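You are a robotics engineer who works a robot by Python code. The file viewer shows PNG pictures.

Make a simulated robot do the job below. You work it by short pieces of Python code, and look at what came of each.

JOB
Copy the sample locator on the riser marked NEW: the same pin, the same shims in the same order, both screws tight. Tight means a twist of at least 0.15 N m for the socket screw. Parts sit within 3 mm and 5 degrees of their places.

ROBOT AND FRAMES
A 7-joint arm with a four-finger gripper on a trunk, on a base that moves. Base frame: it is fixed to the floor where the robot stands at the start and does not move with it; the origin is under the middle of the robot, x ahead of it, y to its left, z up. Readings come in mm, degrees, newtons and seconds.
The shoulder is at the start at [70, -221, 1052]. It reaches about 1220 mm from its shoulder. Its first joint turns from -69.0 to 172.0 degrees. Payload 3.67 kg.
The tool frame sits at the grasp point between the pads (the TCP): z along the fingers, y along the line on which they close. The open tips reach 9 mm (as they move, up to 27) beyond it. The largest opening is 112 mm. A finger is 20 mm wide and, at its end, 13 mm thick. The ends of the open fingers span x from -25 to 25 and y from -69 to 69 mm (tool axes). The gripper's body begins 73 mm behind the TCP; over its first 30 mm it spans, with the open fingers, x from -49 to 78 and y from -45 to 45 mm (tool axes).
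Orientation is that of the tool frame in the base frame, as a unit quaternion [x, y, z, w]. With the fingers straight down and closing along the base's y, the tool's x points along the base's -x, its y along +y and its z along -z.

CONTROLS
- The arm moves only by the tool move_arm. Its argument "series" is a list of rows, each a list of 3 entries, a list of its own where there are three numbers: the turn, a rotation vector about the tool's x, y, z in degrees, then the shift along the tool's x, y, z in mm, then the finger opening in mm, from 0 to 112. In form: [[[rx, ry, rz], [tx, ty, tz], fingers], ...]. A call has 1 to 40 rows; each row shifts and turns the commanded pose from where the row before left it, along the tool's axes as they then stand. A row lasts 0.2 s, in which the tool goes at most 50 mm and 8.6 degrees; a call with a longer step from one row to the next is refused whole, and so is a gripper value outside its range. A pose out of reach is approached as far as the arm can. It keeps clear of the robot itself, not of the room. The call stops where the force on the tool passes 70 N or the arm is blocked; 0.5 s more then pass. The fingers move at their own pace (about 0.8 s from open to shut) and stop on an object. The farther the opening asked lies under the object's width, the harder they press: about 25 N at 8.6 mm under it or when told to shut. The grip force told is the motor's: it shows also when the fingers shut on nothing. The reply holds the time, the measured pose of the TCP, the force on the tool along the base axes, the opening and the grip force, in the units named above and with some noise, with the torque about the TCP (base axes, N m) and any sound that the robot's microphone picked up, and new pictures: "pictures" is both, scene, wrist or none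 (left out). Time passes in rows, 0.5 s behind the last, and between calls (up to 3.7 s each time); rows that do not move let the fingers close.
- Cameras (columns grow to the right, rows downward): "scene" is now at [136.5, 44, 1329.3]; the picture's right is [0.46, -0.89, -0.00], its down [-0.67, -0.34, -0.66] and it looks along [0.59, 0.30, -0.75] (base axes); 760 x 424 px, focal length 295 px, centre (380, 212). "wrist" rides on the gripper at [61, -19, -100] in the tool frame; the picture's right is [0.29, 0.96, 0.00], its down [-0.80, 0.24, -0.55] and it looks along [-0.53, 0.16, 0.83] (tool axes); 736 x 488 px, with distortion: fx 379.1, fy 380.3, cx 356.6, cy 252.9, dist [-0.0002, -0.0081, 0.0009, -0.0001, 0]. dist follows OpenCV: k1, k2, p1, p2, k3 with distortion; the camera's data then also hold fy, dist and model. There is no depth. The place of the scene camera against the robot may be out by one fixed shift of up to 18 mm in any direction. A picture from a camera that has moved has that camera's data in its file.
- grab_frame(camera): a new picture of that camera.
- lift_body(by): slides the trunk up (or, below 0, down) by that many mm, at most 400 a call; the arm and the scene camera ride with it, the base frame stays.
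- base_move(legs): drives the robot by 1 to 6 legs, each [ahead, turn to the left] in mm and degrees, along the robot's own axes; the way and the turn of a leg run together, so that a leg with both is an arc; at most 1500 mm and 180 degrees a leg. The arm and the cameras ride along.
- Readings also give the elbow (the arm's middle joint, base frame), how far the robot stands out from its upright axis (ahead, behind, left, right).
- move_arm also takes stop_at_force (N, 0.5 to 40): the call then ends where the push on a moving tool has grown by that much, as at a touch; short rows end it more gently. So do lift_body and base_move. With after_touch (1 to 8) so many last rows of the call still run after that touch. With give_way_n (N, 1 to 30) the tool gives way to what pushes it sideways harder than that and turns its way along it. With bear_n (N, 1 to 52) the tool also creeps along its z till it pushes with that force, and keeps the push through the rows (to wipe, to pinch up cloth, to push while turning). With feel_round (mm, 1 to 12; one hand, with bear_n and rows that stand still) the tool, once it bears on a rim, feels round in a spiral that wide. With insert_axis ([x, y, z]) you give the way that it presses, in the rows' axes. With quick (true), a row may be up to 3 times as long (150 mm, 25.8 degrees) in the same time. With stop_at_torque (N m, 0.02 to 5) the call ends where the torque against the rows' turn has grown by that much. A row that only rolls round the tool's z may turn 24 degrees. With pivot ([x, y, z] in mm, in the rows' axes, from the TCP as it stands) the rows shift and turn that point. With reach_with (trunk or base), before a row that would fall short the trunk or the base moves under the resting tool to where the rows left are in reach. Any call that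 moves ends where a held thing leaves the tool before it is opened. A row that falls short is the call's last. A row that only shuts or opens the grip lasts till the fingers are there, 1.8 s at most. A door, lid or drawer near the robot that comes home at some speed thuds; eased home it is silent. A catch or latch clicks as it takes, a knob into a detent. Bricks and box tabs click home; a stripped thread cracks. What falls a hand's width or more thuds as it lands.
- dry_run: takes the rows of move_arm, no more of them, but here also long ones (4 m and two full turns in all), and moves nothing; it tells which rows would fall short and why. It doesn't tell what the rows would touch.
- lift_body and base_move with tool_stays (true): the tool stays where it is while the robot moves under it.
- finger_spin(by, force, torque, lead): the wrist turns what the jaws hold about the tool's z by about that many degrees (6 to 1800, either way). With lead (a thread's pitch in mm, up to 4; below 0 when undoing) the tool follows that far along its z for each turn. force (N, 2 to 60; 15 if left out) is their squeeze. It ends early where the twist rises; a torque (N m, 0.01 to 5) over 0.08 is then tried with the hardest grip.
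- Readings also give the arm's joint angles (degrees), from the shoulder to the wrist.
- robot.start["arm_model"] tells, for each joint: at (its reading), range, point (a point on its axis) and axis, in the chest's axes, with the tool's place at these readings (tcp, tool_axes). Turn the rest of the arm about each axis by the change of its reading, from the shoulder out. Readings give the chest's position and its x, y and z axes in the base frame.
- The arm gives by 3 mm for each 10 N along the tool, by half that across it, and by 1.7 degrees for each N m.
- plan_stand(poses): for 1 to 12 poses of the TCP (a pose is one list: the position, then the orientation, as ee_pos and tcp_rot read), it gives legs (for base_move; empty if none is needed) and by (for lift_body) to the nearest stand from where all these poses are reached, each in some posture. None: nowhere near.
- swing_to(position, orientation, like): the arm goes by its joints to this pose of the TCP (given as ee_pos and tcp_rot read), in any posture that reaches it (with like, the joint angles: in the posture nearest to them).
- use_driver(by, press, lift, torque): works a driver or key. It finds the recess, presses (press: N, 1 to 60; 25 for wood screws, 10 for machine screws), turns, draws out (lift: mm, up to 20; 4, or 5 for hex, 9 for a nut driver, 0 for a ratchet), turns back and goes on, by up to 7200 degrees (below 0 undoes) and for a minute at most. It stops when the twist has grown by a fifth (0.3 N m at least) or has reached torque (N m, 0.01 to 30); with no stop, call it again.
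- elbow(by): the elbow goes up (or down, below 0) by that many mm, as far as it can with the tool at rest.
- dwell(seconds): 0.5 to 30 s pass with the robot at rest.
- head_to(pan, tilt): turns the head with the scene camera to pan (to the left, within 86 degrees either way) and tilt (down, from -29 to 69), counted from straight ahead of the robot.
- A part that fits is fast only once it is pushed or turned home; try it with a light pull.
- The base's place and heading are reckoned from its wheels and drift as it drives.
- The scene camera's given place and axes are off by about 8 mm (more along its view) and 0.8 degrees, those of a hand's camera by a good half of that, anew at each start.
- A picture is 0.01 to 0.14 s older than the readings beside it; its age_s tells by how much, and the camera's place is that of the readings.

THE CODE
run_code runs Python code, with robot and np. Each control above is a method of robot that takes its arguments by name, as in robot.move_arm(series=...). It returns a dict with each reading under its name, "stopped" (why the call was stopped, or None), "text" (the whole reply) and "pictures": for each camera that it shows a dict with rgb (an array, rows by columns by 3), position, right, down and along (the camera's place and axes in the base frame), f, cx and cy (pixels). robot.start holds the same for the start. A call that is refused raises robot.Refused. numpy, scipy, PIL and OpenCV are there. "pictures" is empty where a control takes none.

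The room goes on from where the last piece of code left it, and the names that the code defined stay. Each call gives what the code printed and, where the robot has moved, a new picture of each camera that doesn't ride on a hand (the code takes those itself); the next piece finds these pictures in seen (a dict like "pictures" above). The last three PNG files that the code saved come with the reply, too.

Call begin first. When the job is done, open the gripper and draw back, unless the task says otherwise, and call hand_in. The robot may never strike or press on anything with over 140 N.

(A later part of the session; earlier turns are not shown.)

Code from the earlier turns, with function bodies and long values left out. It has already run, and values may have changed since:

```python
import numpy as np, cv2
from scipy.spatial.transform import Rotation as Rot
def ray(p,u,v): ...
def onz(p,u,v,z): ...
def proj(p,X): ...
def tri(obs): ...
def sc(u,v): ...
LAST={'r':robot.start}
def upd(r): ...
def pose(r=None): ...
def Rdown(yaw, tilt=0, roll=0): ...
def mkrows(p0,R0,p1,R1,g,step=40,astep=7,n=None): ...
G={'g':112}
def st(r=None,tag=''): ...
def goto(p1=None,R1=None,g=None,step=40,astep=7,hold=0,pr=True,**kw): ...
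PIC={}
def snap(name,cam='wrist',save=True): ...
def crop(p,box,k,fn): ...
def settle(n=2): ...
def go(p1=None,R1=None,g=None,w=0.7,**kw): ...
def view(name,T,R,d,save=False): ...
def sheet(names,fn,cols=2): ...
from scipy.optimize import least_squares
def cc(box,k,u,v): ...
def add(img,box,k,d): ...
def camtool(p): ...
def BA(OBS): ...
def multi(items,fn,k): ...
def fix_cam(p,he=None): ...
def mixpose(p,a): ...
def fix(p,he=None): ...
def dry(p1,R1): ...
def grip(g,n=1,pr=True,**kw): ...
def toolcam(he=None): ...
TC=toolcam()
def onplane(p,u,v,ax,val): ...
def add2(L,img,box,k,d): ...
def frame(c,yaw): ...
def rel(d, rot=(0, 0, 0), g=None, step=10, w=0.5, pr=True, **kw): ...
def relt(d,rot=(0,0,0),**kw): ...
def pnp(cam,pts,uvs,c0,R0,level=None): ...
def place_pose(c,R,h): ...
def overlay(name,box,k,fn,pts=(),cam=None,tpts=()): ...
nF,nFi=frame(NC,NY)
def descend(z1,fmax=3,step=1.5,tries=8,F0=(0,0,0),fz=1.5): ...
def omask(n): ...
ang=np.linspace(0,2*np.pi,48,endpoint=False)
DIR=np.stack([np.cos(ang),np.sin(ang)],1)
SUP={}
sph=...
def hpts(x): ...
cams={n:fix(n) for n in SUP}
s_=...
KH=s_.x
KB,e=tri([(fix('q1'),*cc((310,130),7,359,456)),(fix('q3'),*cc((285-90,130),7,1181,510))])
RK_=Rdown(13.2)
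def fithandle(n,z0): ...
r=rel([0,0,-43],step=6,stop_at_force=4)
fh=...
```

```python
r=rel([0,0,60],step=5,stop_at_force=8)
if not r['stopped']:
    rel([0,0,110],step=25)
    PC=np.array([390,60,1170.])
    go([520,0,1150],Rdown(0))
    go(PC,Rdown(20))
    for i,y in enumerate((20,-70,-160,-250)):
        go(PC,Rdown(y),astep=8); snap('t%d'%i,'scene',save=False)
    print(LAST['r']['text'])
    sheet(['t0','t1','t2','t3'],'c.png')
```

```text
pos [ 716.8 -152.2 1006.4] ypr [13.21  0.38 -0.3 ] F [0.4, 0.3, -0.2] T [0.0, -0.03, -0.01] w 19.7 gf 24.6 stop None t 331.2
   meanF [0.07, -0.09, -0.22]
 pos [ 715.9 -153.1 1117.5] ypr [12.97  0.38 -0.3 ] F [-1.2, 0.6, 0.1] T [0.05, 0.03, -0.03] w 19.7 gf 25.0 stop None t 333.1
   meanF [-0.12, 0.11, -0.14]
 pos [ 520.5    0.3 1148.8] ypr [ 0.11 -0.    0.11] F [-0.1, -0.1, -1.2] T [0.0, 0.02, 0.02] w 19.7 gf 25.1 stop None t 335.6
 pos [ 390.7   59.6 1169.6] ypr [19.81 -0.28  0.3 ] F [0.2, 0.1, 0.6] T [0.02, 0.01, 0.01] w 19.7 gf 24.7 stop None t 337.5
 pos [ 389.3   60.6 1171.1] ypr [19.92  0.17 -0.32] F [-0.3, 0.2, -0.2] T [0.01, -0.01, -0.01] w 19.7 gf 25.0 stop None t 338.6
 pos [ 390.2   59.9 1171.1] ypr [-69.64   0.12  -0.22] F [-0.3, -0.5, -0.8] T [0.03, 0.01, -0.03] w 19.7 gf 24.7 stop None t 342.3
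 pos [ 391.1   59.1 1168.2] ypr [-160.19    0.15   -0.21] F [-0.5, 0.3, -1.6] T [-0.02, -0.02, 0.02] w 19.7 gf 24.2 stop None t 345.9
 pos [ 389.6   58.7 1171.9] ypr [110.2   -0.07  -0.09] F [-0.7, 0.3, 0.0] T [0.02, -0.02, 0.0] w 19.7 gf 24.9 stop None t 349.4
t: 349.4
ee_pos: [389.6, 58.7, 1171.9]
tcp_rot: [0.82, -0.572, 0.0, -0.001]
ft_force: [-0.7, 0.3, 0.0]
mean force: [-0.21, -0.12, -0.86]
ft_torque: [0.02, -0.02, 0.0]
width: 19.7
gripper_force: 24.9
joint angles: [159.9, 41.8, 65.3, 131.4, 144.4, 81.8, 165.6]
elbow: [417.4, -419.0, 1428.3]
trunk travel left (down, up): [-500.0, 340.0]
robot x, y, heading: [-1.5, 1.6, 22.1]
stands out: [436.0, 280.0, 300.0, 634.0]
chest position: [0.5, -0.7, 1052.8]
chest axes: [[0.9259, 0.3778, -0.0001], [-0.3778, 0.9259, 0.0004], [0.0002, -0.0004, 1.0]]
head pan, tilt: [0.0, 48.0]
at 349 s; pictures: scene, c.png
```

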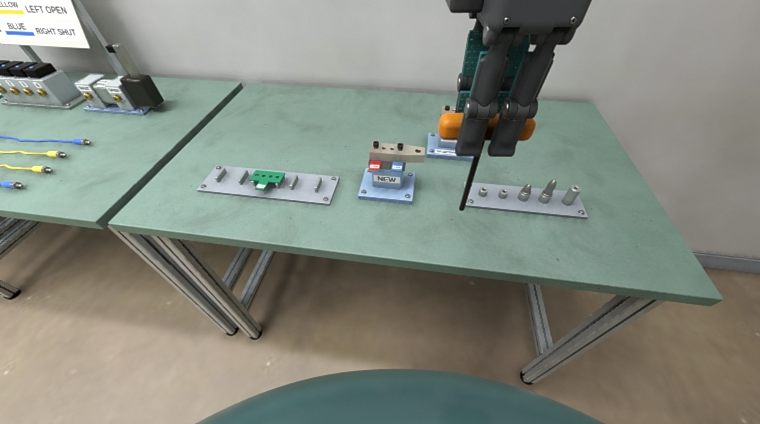

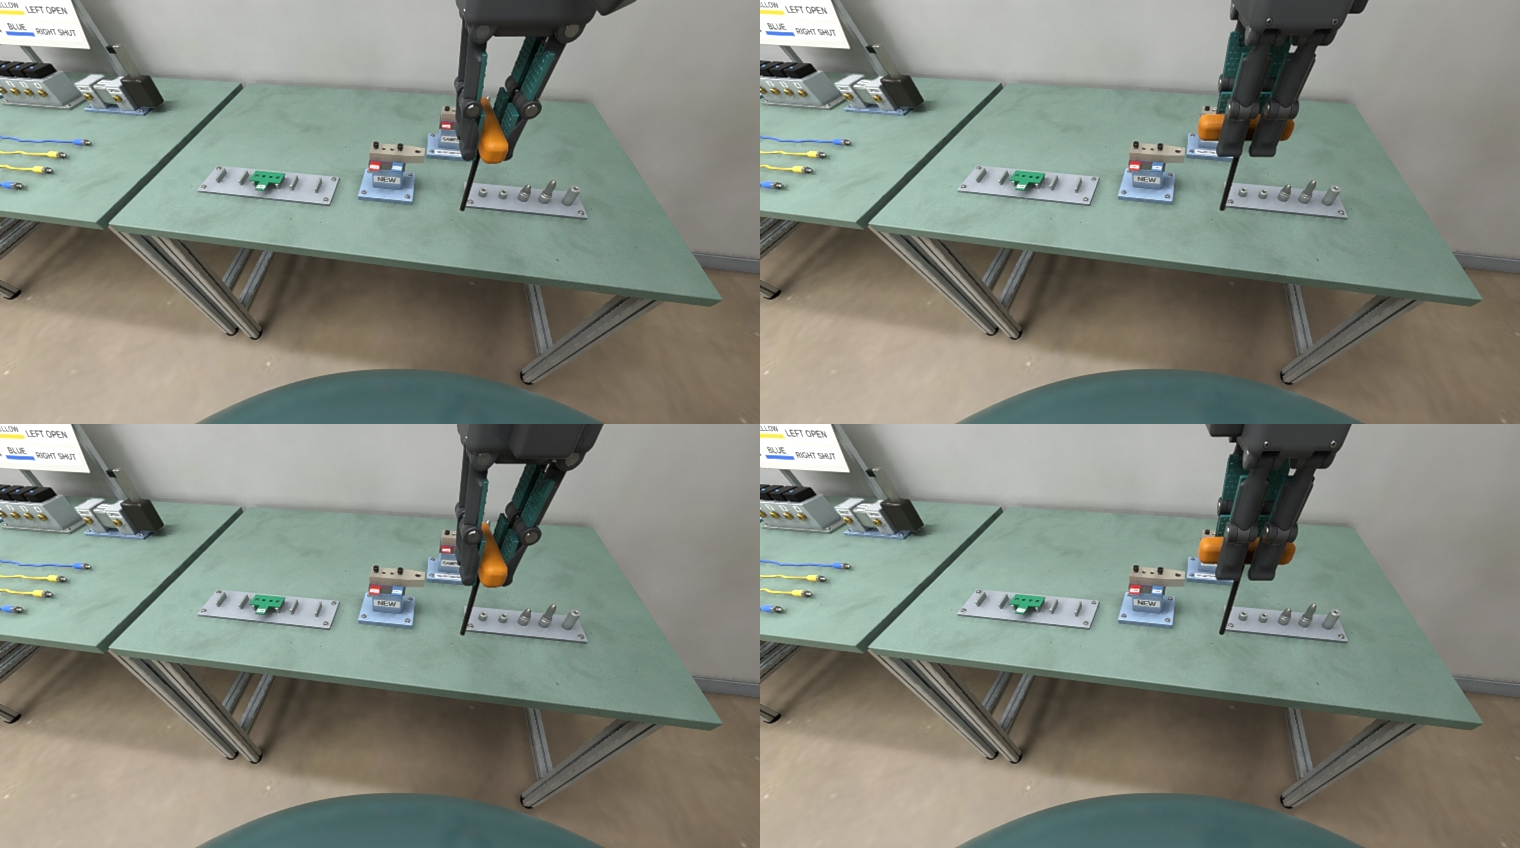

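```python
go(PC,Rdown(-160),astep=8);go(PC,Rdown(-70),astep=8)
go([520,200,1150],Rdown(13),astep=8)
S1=np.array([617.2,267.3]);S2=np.array([629.1,216.8])
go([*S1,1100],Rdown(13))
go([*S1,1078],Rdown(13),step=5)
snap('u1');snap('u1s','scene',save=False)
overlay('u1',(200,10,460,190),6,'d1.png',[nF(v) for v in [(0,26,38),(0,-26,38),(0,-64,25),(-18,38,25),(-13.2,-78.5,25),(-46,35,2),(-46,-35,5)]],tpts=[(0.5,-0.5,119)])
crop('u1s',(340,90,440,190),9,'d2.png')
print(LAST['r']['text'])
```

```text
pos [ 390.1   62.3 1169.1] ypr [-160.3    -0.15    0.21] F [-0.1, -0.1, -0.7] T [0.0, 0.0, -0.03] w 19.7 gf 25.3 stop None t 352.9
 pos [ 389.6   59.2 1169.6] ypr [-69.96  -0.44   0.17] F [0.5, 0.0, -1.0] T [-0.03, -0.03, -0.03] w 19.7 gf 25.0 stop None t 356.4
 pos [ 519.1  199.7 1150.1] ypr [13.21 -0.07  0.57] F [-0.7, -0.6, -1.5] T [0.01, 0.02, 0.01] w 19.7 gf 25.0 stop None t 359.8
 pos [ 618.1  268.9 1098.9] ypr [13.21  0.23  0.03] F [0.4, 1.3, -1.6] T [-0.03, -0.02, 0.0] w 19.7 gf 24.4 stop None t 361.8
 pos [ 616.7  266.4 1077.8] ypr [12.74 -0.29 -0.49] F [0.0, 0.5, -0.5] T [0.06, 0.01, -0.04] w 19.7 gf 24.9 stop None t 363.7
t: 363.7
ee_pos: [616.7, 266.4, 1077.8]
tcp_rot: [-0.111, 0.994, -0.004, 0.003]
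ft_force: [0.0, 0.5, -0.5]
mean force: [0.04, -0.58, -0.59]
ft_torque: [0.06, 0.01, -0.04]
width: 19.7
gripper_force: 24.9
joint angles: [112.6, 28.0, 89.7, 101.2, 111.3, 96.5, -96.2]
elbow: [634.7, -209.0, 1235.2]
trunk travel left (down, up): [-500.0, 340.0]
robot x, y, heading: [-1.4, 1.6, 22.1]
stands out: [724.0, 280.0, 300.0, 507.0]
chest position: [-0.1, -0.8, 1051.7]
chest axes: [[0.9259, 0.3778, -0.0002], [-0.3778, 0.9259, 0.0003], [0.0003, -0.0002, 1.0]]
head pan, tilt: [0.0, 48.0]
at 364 s; pictures: scene, u1.png, d1.png, d2.png
```

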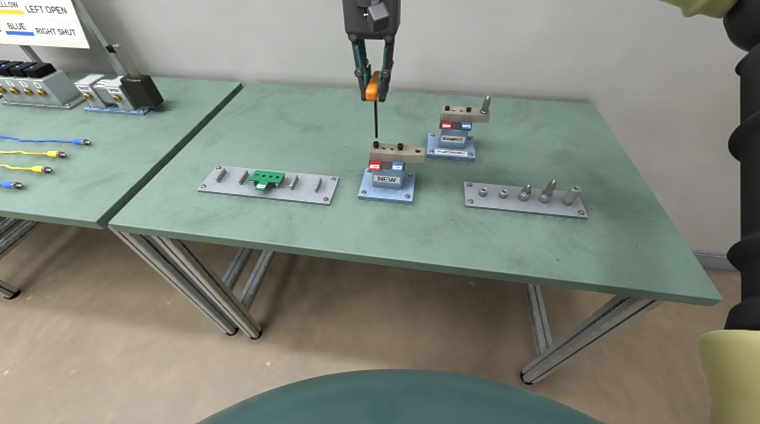

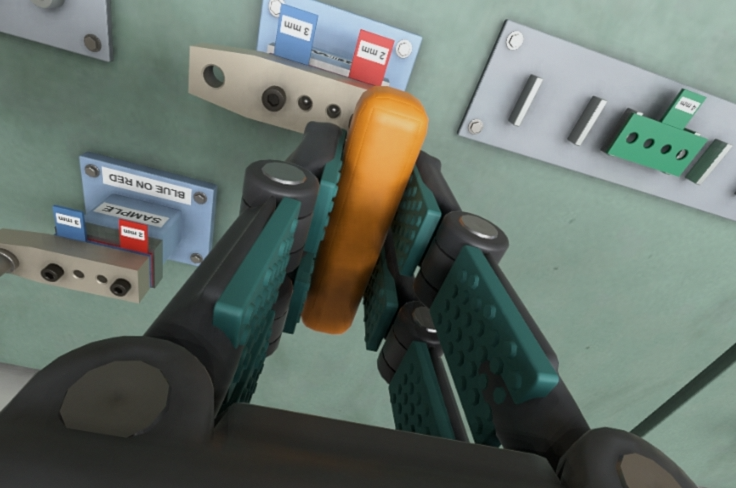

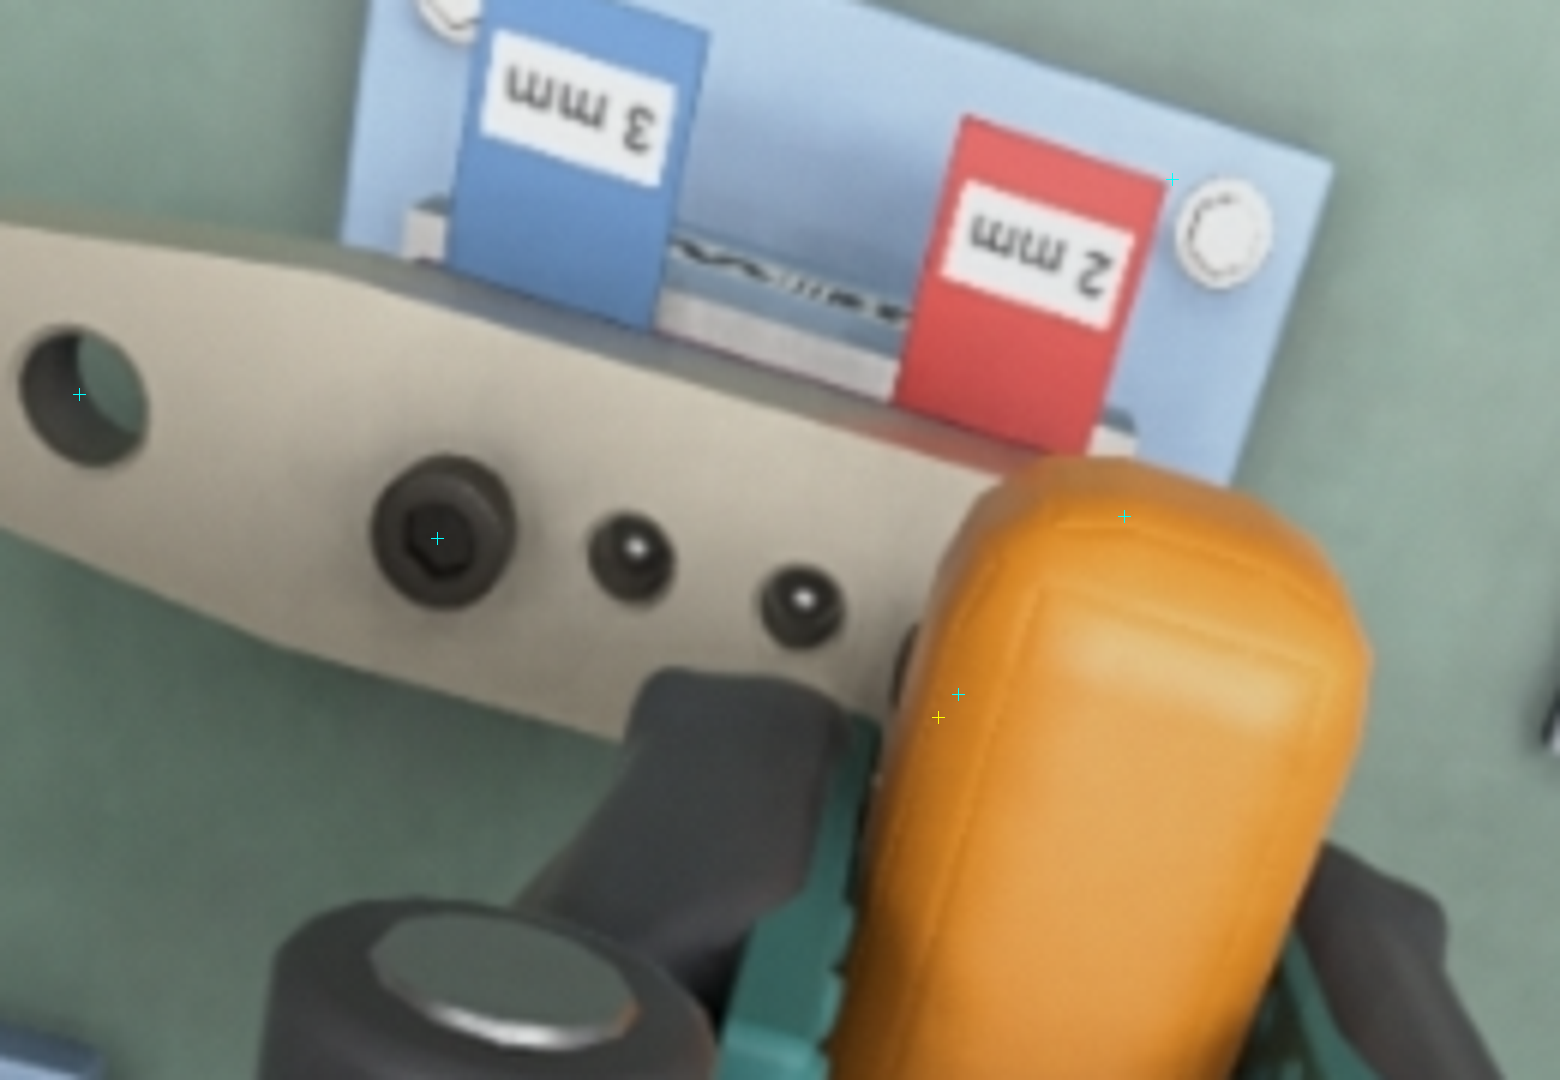

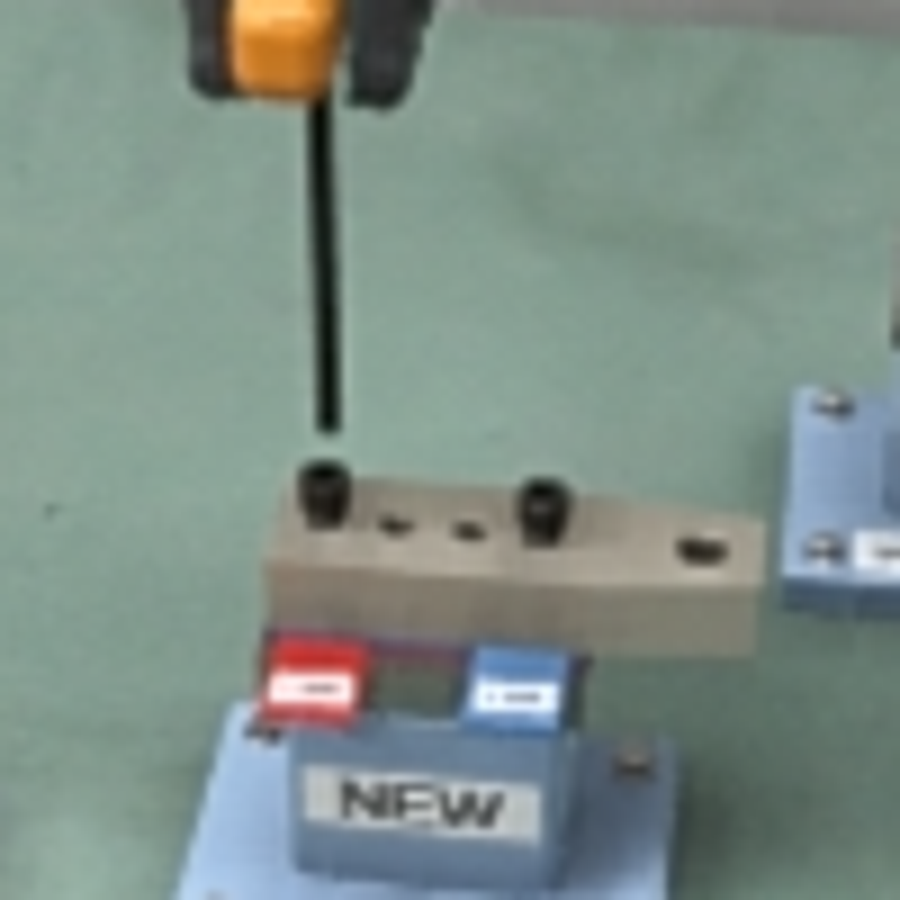

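```python
def intool(name,X):
    c=fix(name); Rc=np.stack([c['right'],c['down'],c['along']],1); Rt=np.stack([TC['right'],TC['down'],TC['along']],1)
    return TC['position']+Rt@(Rc.T@(np.array(X)-c['position']))
print('screw in tool',intool('u1',nF([0,26,38])))
print('key tip at grasp',intool('q6',[KB[0],KB[1],828]),intool('q6',KB))
go([*S1,1073],Rdown(13),step=3)
snap('u2',save=False)
X=intool('u2',nF([0,26,38]));print(X)
```

```text
screw in tool [ -0.07   1.67 131.1 ]
key tip at grasp [ -1.56   0.24 119.98] [-1.3   0.01 74.89]
 pos [ 617.9  267.6 1072.6] ypr [12.63  0.24 -0.09] F [0.6, 0.4, 0.3] T [0.03, -0.02, -0.01] w 19.7 gf 25.4 stop None t 365.2
[ -0.55   1.23 125.78]
at 365 s; pictures: scene
```

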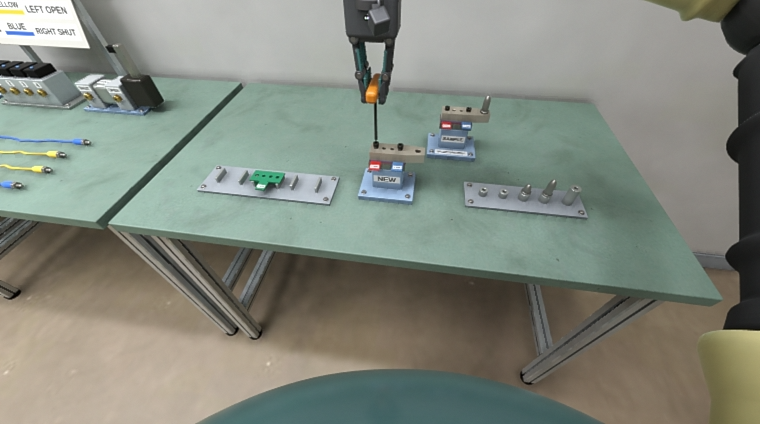

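```python
relt([0.2,0.7,0])
r=upd(robot.use_driver(by=2200,press=10,lift=5,torque=0.45)); print(r['text'])
snap('u3s','scene',save=False);crop('u3s',(340,90,440,190),9,'d2.png')
```

```text
pos [ 618.1  268.9 1074.2] ypr [12.63  0.24 -0.09] F [-0.9, -0.3, -1.2] T [-0.02, 0.01, -0.02] w 19.7 gf 25.2 stop None t 366.3
   meanF [-0.02, 0.17, -0.81]
t: 420.8
ee_pos: [618.5, 268.0, 1068.3]
tcp_rot: [0.815, -0.579, 0.0, -0.004]
ft_force: [0.0, 0.3, -0.6]
ft_torque: [0.0, 0.0, 0.02]
width: 19.7
gripper_force: 24.2
joint angles: [148.0, 12.4, 41.7, 101.6, 147.0, 63.8, 142.2]
elbow: [458.1, -149.2, 1472.1]
trunk travel left (down, up): [-500.0, 340.0]
robot x, y, heading: [-1.5, 1.6, 22.1]
stands out: [738.0, 280.0, 300.0, 395.0]
chest position: [-0.1, 0.0, 1050.4]
chest axes: [[0.9259, 0.3778, -0.0003], [-0.3778, 0.9259, 0.0], [0.0003, 0.0001, 1.0]]
head pan, tilt: [0.0, 48.0]
turned: 714.0
at 421 s; pictures: scene, d2.png
```

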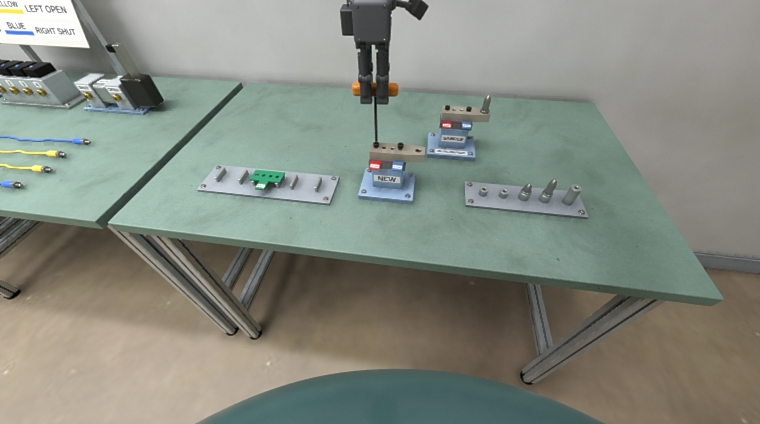

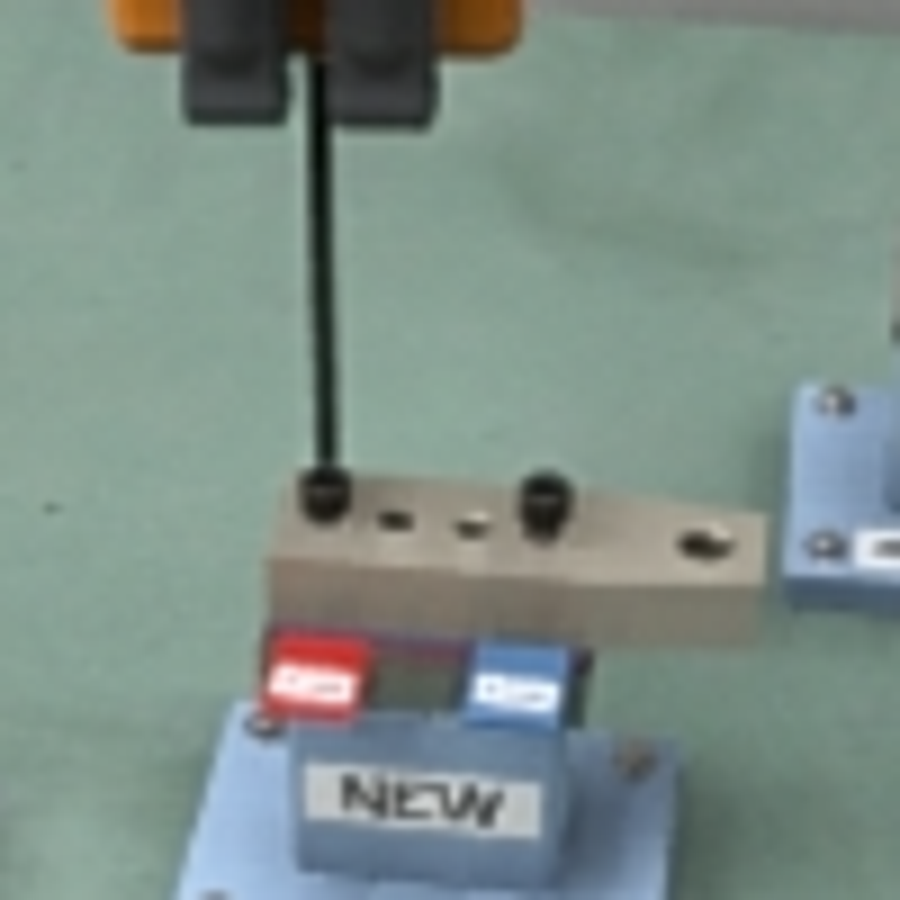

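```python
def upright(dz=0):
    p0,R0=pose(); tip=p0+R0.apply([0,0,119]); z=R0.apply([0,0,1])
    ax=np.cross(z,[0,0,-1]); R1=Rot.from_rotvec(ax)*R0
    print('tip',tip,'lean',np.degrees(np.linalg.norm(ax)))
    go(tip-R1.apply([0,0,119])+[0,0,dz],R1,step=3)
upright(1)
r=upd(robot.use_driver(by=1500,press=10,lift=5,torque=0.45)); print(r['text'])
snap('u3s','scene',save=False);crop('u3s',(340,90,440,190),9,'d2.png')
```

```text
tip [619.05 268.78 949.3 ] lean 0.4584813293055998
 pos [ 618.6  268.  1069.4] ypr [109.22  -0.21   0.29] F [0.1, 1.1, -1.6] T [-0.02, 0.01, -0.03] w 19.7 gf 25.1 stop None t 422.1
t: 486.5
ee_pos: [615.6, 269.0, 1061.2]
tcp_rot: [0.771, -0.637, -0.002, -0.002]
ft_force: [-0.4, -0.5, -0.5]
ft_torque: [0.03, -0.01, 0.02]
width: 20.1
gripper_force: 24.5
joint angles: [150.0, 9.3, 37.8, 102.0, 151.9, 61.0, 146.7]
elbow: [433.8, -129.5, 1484.1]
trunk travel left (down, up): [-500.0, 340.0]
robot x, y, heading: [-1.4, 1.6, 22.1]
stands out: [739.0, 280.0, 300.0, 366.0]
chest position: [-0.2, -0.2, 1050.9]
chest axes: [[0.9259, 0.3779, 0.0], [-0.3779, 0.9259, 0.0001], [0.0001, -0.0001, 1.0]]
head pan, tilt: [0.0, 48.0]
turned: 449.0
at 487 s; pictures: scene, d2.png
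```

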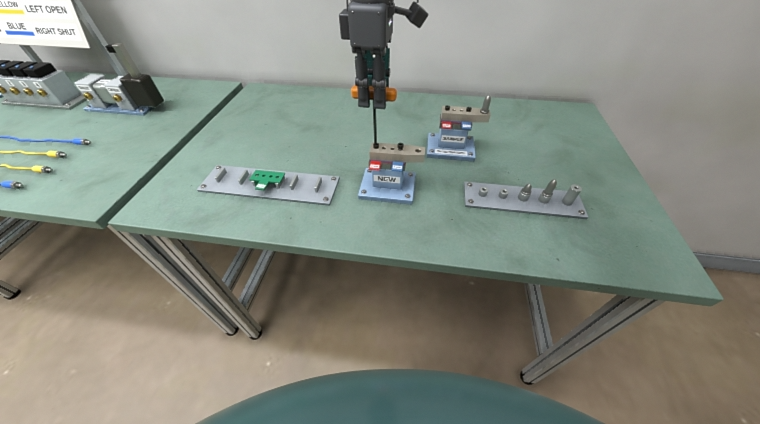

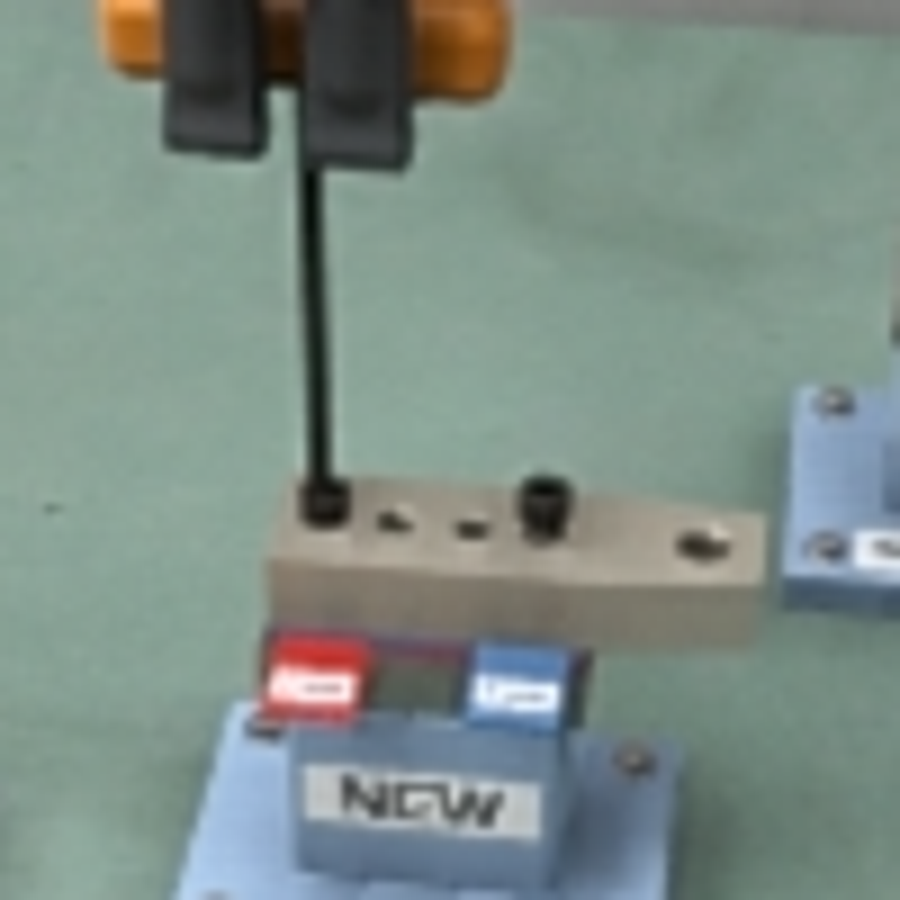

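```python
rel([0,0,6],step=2)
snap('u4');fh=fithandle('u4',8)
def fithandle6(n,x0):
    m=omask(n);yx=np.argwhere(m)[:,::-1];sup=(yx@DIR.T).max(0)+0.4
    P0=hpts(np.r_[0,0,0,0,KH[4:]])
    s_=least_squares(lambda x:(proj(TC,x[:3]+Rot.from_rotvec([0,x[3],x[4]],degrees=True).apply(P0))@DIR.T).max(0)-sup,x0,loss='soft_l1')
    print(s_.x,np.sqrt(np.mean(s_.fun**2)));return s_.x
for n in ('q6','u1','u4'): fithandle6(n,[0,0,8,0,0])
multi([('u1',(270,70,190,280)),('u4',(270,70,190,280))],'d1.png',4)
```

```text
pos [ 618.5  269.7 1067.6] ypr [100.87  -0.32  -0.03] F [0.9, 0.6, -0.8] T [-0.01, 0.02, -0.02] w 20.1 gf 25.0 stop None t 487.9
   meanF [0.1, 0.3, -0.64]
[ 0.39 -0.33  7.53  0.07] 0.9668476960521302
[ 0.63 -0.37  8.88 -1.43  0.29] 0.3501364363794533
[ 3.45  1.45 18.78 24.93 -4.25] 2.8934268101205003
[ 0.34 -0.27  7.98 -0.74  0.17] 0.9703421808896471
at 488 s; pictures: scene, u4.png, d1.png
```

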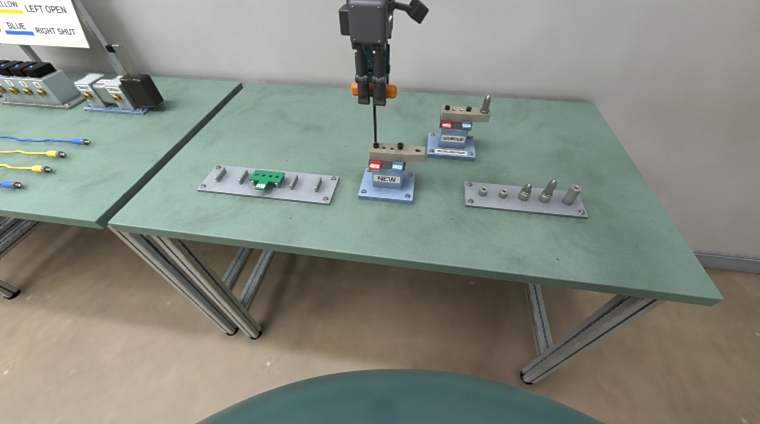

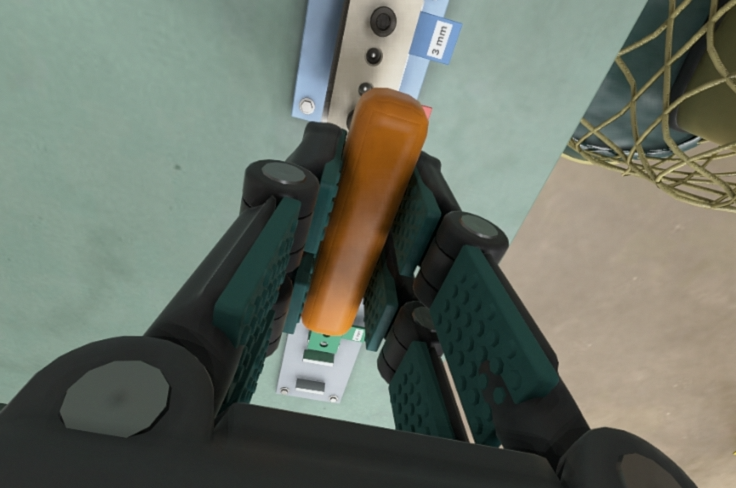

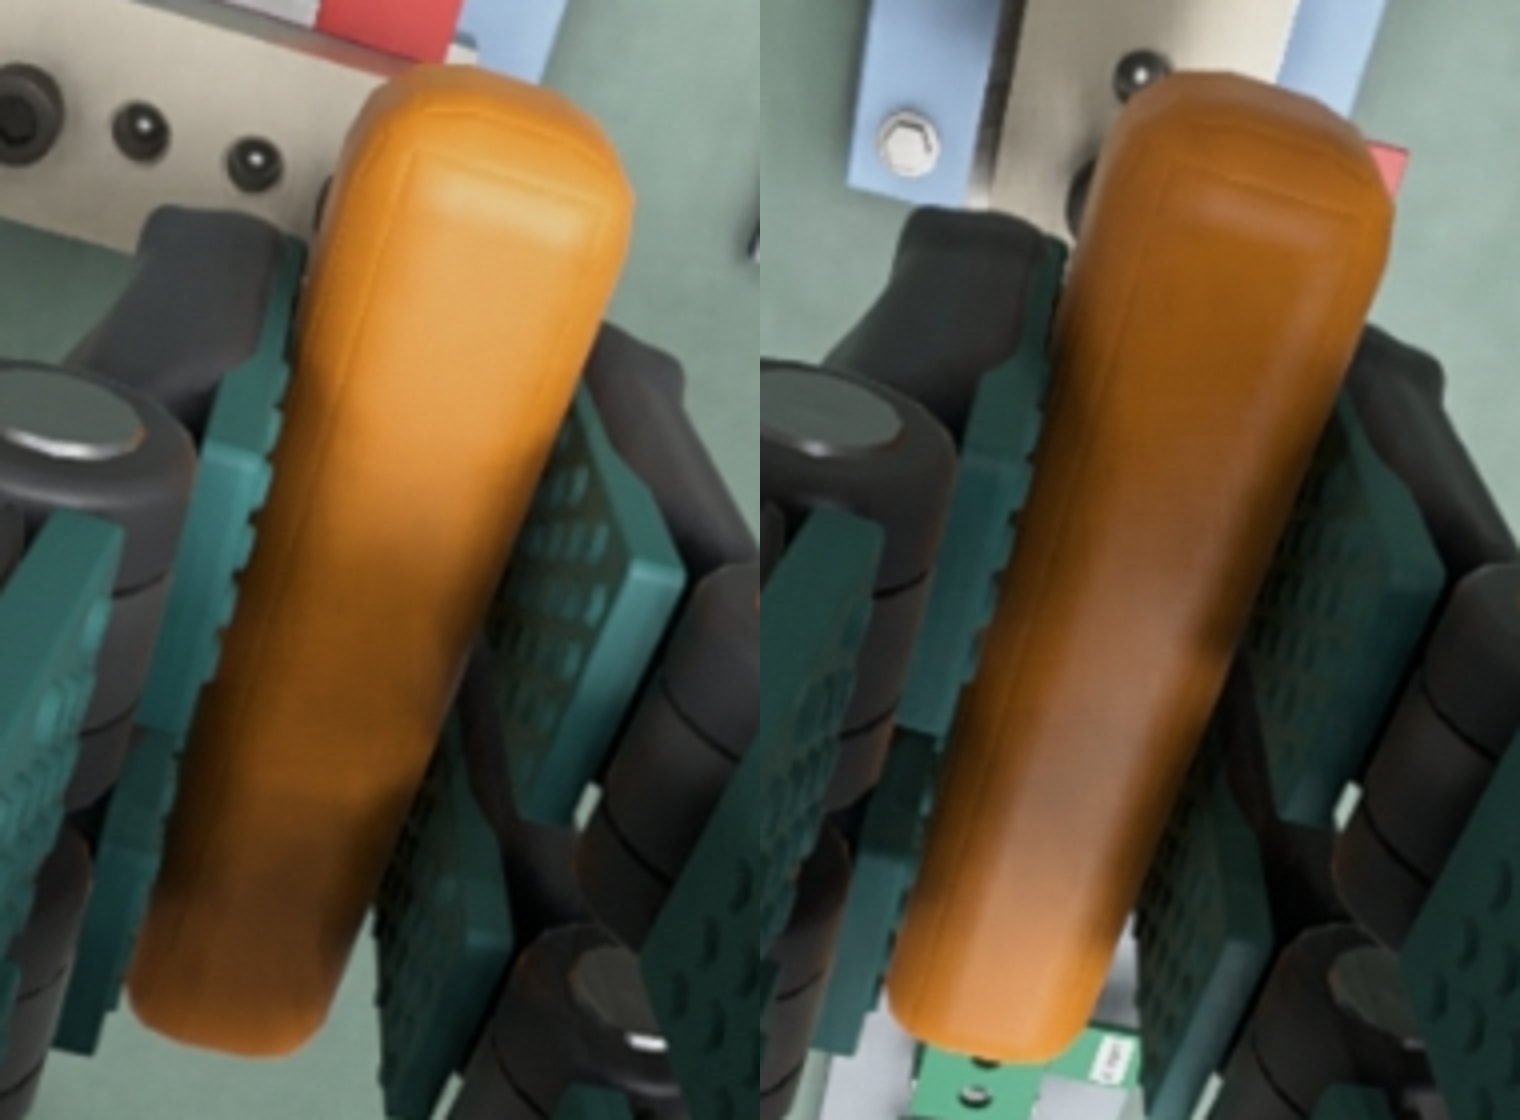

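```python
def unwind(z):
    p0,R0=pose()
    y=(R0*Rdown(0).inv()).as_euler('ZYX',degrees=True)[0]
    j7=LAST['r']['joint angles'][6]
    go([p0[0],p0[1],z],None,step=5)
    if j7>60: go(None,Rdown(-160),astep=8)
    if j7>-20: go(None,Rdown(-70),astep=8)
    go(None,Rdown(13),astep=8)
    print(LAST['r']['joint angles'])
def centre(yoff,ztop,name='u5'):
    for i in range(2):
        snap(name,save=False); X=intool(name,nF([0,yoff,ztop-910]));print('screw in tool',X)
        e=X[:2]-[-0.9,0.3]
        if np.linalg.norm(e)<0.7: break
        relt([e[0]*0.8,e[1]*0.8,0])
unwind(1076)
go([*S1,1069],Rdown(13),step=3)
centre(26,944.5)
snap('u3s','scene',save=False);crop('u3s',(340,90,440,190),9,'d1.png')
r=upd(robot.use_driver(by=1500,press=10,lift=5,torque=0.45)); print(r['text'])
snap('u3s','scene',save=False);crop('u3s',(340,90,440,190),9,'d2.png')
```

```text
pos [ 617.1  269.6 1075.5] ypr [100.87  -0.32  -0.03] F [0.0, 0.5, -1.2] T [-0.03, -0.04, 0.02] w 20.1 gf 24.8 stop None t 489.4
 pos [ 617.4  268.7 1075.6] ypr [-159.96   -0.07   -0.25] F [-0.2, -0.3, -0.4] T [0.01, 0.0, 0.01] w 19.5 gf 24.7 stop None t 493.2
 pos [ 617.3  268.4 1075.7] ypr [-69.96   0.04   0.25] F [0.4, 1.5, -0.4] T [-0.02, -0.01, 0.01] w 19.5 gf 25.1 stop None t 496.7
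 pos [ 616.6  269.3 1075.8] ypr [13.21 -0.13  0.1 ] F [-0.1, -1.4, -1.2] T [-0.02, -0.04, 0.02] w 19.5 gf 24.8 stop None t 500.0
[115.3, 27.8, 86.0, 101.2, 113.2, 93.5, -97.7]
 pos [ 619.5  265.2 1068.2] ypr [12.74  0.    0.  ] F [-0.4, 0.1, -1.3] T [-0.01, 0.0, 0.0] w 19.5 gf 24.6 stop None t 501.7
screw in tool [  0.37   2.82 123.57]
 pos [ 616.2  267.9 1068.9] ypr [12.74  0.    0.  ] F [0.7, 0.9, 0.5] T [-0.02, 0.03, 0.02] w 19.5 gf 24.3 stop None t 502.7
   meanF [-0.15, -0.31, -0.89]
screw in tool [ -2.    -0.25 124.37]
 pos [ 616.6  267.7 1068.4] ypr [12.74  0.    0.  ] F [-0.5, -0.9, 0.5] T [0.0, -0.01, 0.0] w 19.5 gf 24.7 stop None t 503.6
   meanF [0.08, -0.06, -0.29]
t: 566.5
ee_pos: [618.0, 267.1, 1057.7]
tcp_rot: [0.642, 0.767, -0.005, 0.0]
ft_force: [-0.9, -0.1, -0.4]
mean force: [0.17, -0.2, 0.08]
ft_torque: [0.0, 0.0, 0.1]
width: 20.1
gripper_force: 25.0
joint angles: [126.5, 25.6, 69.7, 101.9, 121.9, 82.0, -10.0]
elbow: [590.0, -207.2, 1331.9]
trunk travel left (down, up): [-500.0, 340.0]
robot x, y, heading: [-1.5, 1.6, 22.1]
stands out: [731.0, 280.0, 300.0, 501.0]
chest position: [-0.2, -0.3, 1050.8]
chest axes: [[0.9259, 0.3778, -0.0001], [-0.3778, 0.9259, 0.0002], [0.0002, -0.0002, 1.0]]
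head pan, tilt: [0.0, 48.0]
turned: 0.0
stopped: the bit has found no recess
at 567 s; pictures: scene, d1.png, d2.png
```

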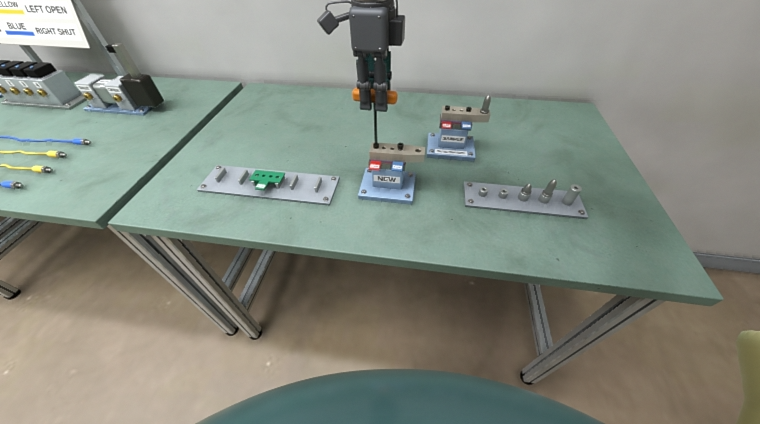

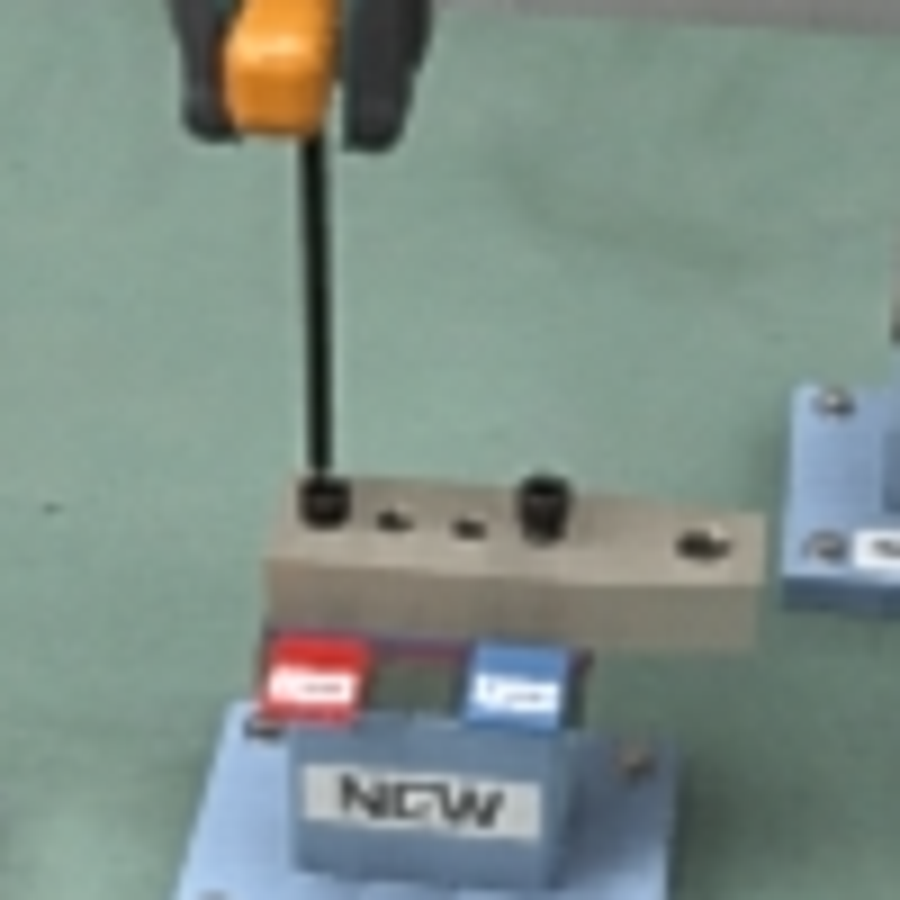

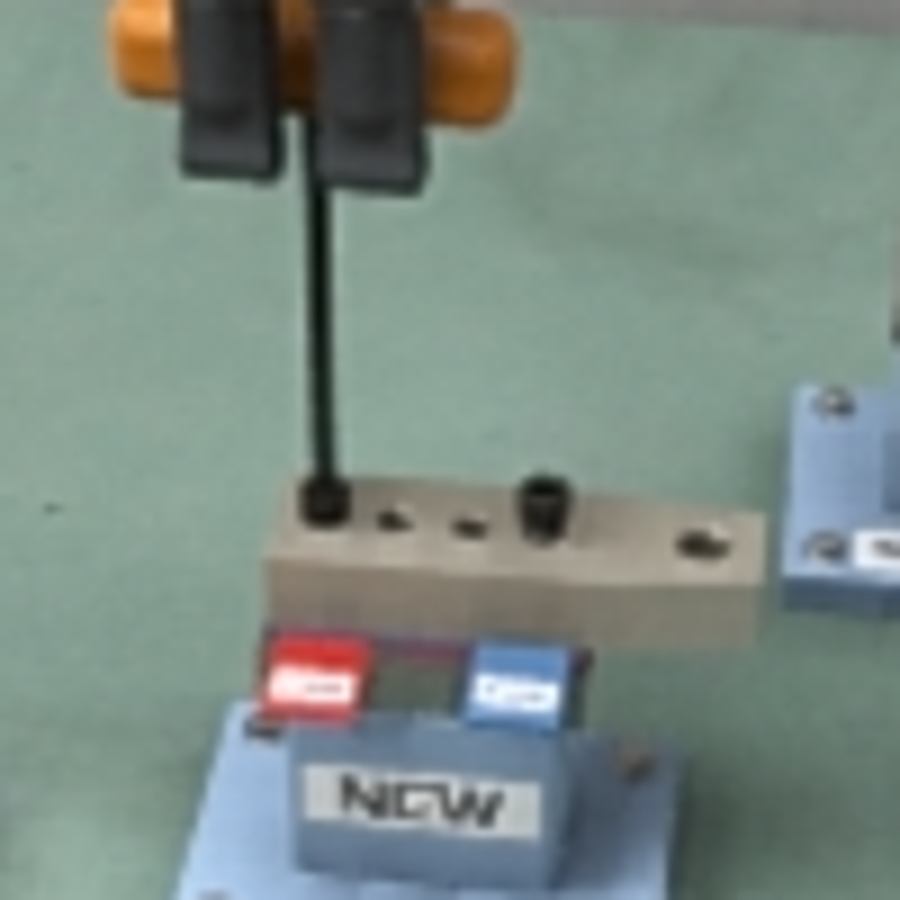

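```python
def ftq(n=5):
    F=[];T=[]
    for i in range(n):
        r=upd(robot.dwell(seconds=0.5));F.append(r['mean force']);T.append(r['ft_torque'])
    print('pos',pose()[0],'yaw %.2f'%(pose()[1]*Rdown(0).inv()).as_euler('ZYX',degrees=True)[0],'F',np.mean(F,0),'T',np.round(np.mean(T,0),3).tolist())
    return np.mean(F,0),np.mean(T,0)
ftq()
r=rel([0,0,-5],step=0.6,stop_at_force=6)
ftq()
```

```text
pos [ 618.1  267.1 1057.7] yaw -79.86 F [-0.55  0.37  0.49] T [0.018, 0.03, 0.084]
STOP pos [ 618.1  267.1 1057.7] ypr [-79.86  -0.44  -0.53] F [-0.9, 0.7, 1.2] T [-0.03, 0.05, 0.08] w 20.1 gf 24.4 stop stopped in row 5: the force on the tool changed by as much as was asked; the commanded pose now lies on the row's line, as far along as the tool got t 570.6
 pos [ 618.1  267.  1057.7] ypr [-79.86  -0.44  -0.53] F [-1.3, 0.4, -0.1] T [0.07, 0.07, 0.07] w 20.1 gf 24.2 stop None t 571.1
   meanF [-0.28, 0.81, 0.7]
pos [ 618.1  267.  1057.7] yaw -79.86 F [-0.27  0.47  0.59] T [0.05, 0.046, 0.046]
at 574 s; pictures: scene
```

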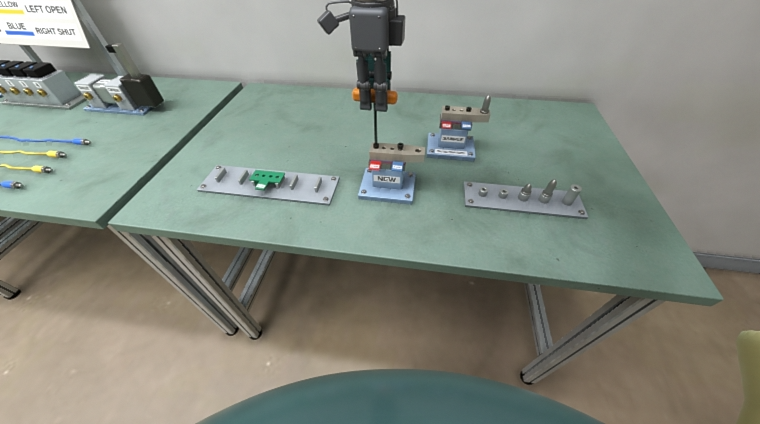

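```python
def twist(deg,step=1.0,tq=0.3,dz=0.0):
    n=int(round(abs(deg)/step)); rows=[[[0,0,float(np.sign(deg)*step)],[0,0,dz/n],float(G['g'])]]*n
    r=upd(robot.move_arm(series=rows,stop_at_torque=tq)); print('stopped:',r['stopped'],'T',r['ft_torque'])
    for l in r['text'].split('\n'):
        if any(k in l for k in ('sound','heard','crack','click','thud')): print('!!',l)
    return r
rel([0,0,-1.2],step=0.6,pr=False)
for i in range(5):
    r=twist(3,1.0,0.3); F,T=ftq(3)
    if r['stopped'] or T[2]>0.35: break
```

```text
stopped: None T [-0.03, 0.02, 0.29]
pos [ 618.   266.9 1057.6] yaw -82.30 F [-0.63  1.31  3.65] T [0.003, 0.017, 0.25]
stopped: None T [-0.03, -0.03, 0.34]
pos [ 618.   266.9 1057.6] yaw -85.70 F [-0.72  1.52  3.92] T [-0.037, 0.013, 0.297]
stopped: None T [-0.03, 0.0, 0.39]
pos [ 617.9  266.9 1057.6] yaw -88.54 F [-0.68  1.12  3.12] T [-0.05, 0.01, 0.3]
stopped: None T [0.01, -0.01, 0.4]
pos [ 617.7  267.1 1057.6] yaw -91.62 F [-0.19  0.82  3.25] T [-0.153, 0.033, 0.327]
stopped: None T [-0.03, -0.01, 0.41]
pos [ 617.7  267.  1057.6] yaw -94.78 F [-0.14  1.09  3.89] T [0.027, 0.02, 0.32]
at 587 s; pictures: scene
```

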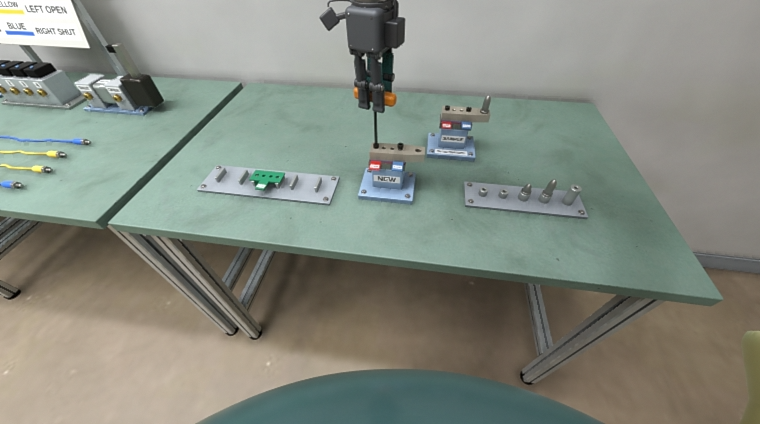

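```python
st()
snap('u6');fh=fithandle('u6',8)
multi([('u4',(270,70,190,280)),('u6',(270,70,190,280))],'d1.png',4)
```

```text
pos [ 617.7  267.  1057.6] ypr [-94.78  -0.42  -0.39] F [-0.8, 1.3, 3.8] T [-0.03, 0.02, 0.25] w 20.1 gf 24.3 stop None t 586.6
[-5.58  7.27 55.98 -1.08] 5.134646515354506
at 587 s; pictures: u6.png, d1.png
```

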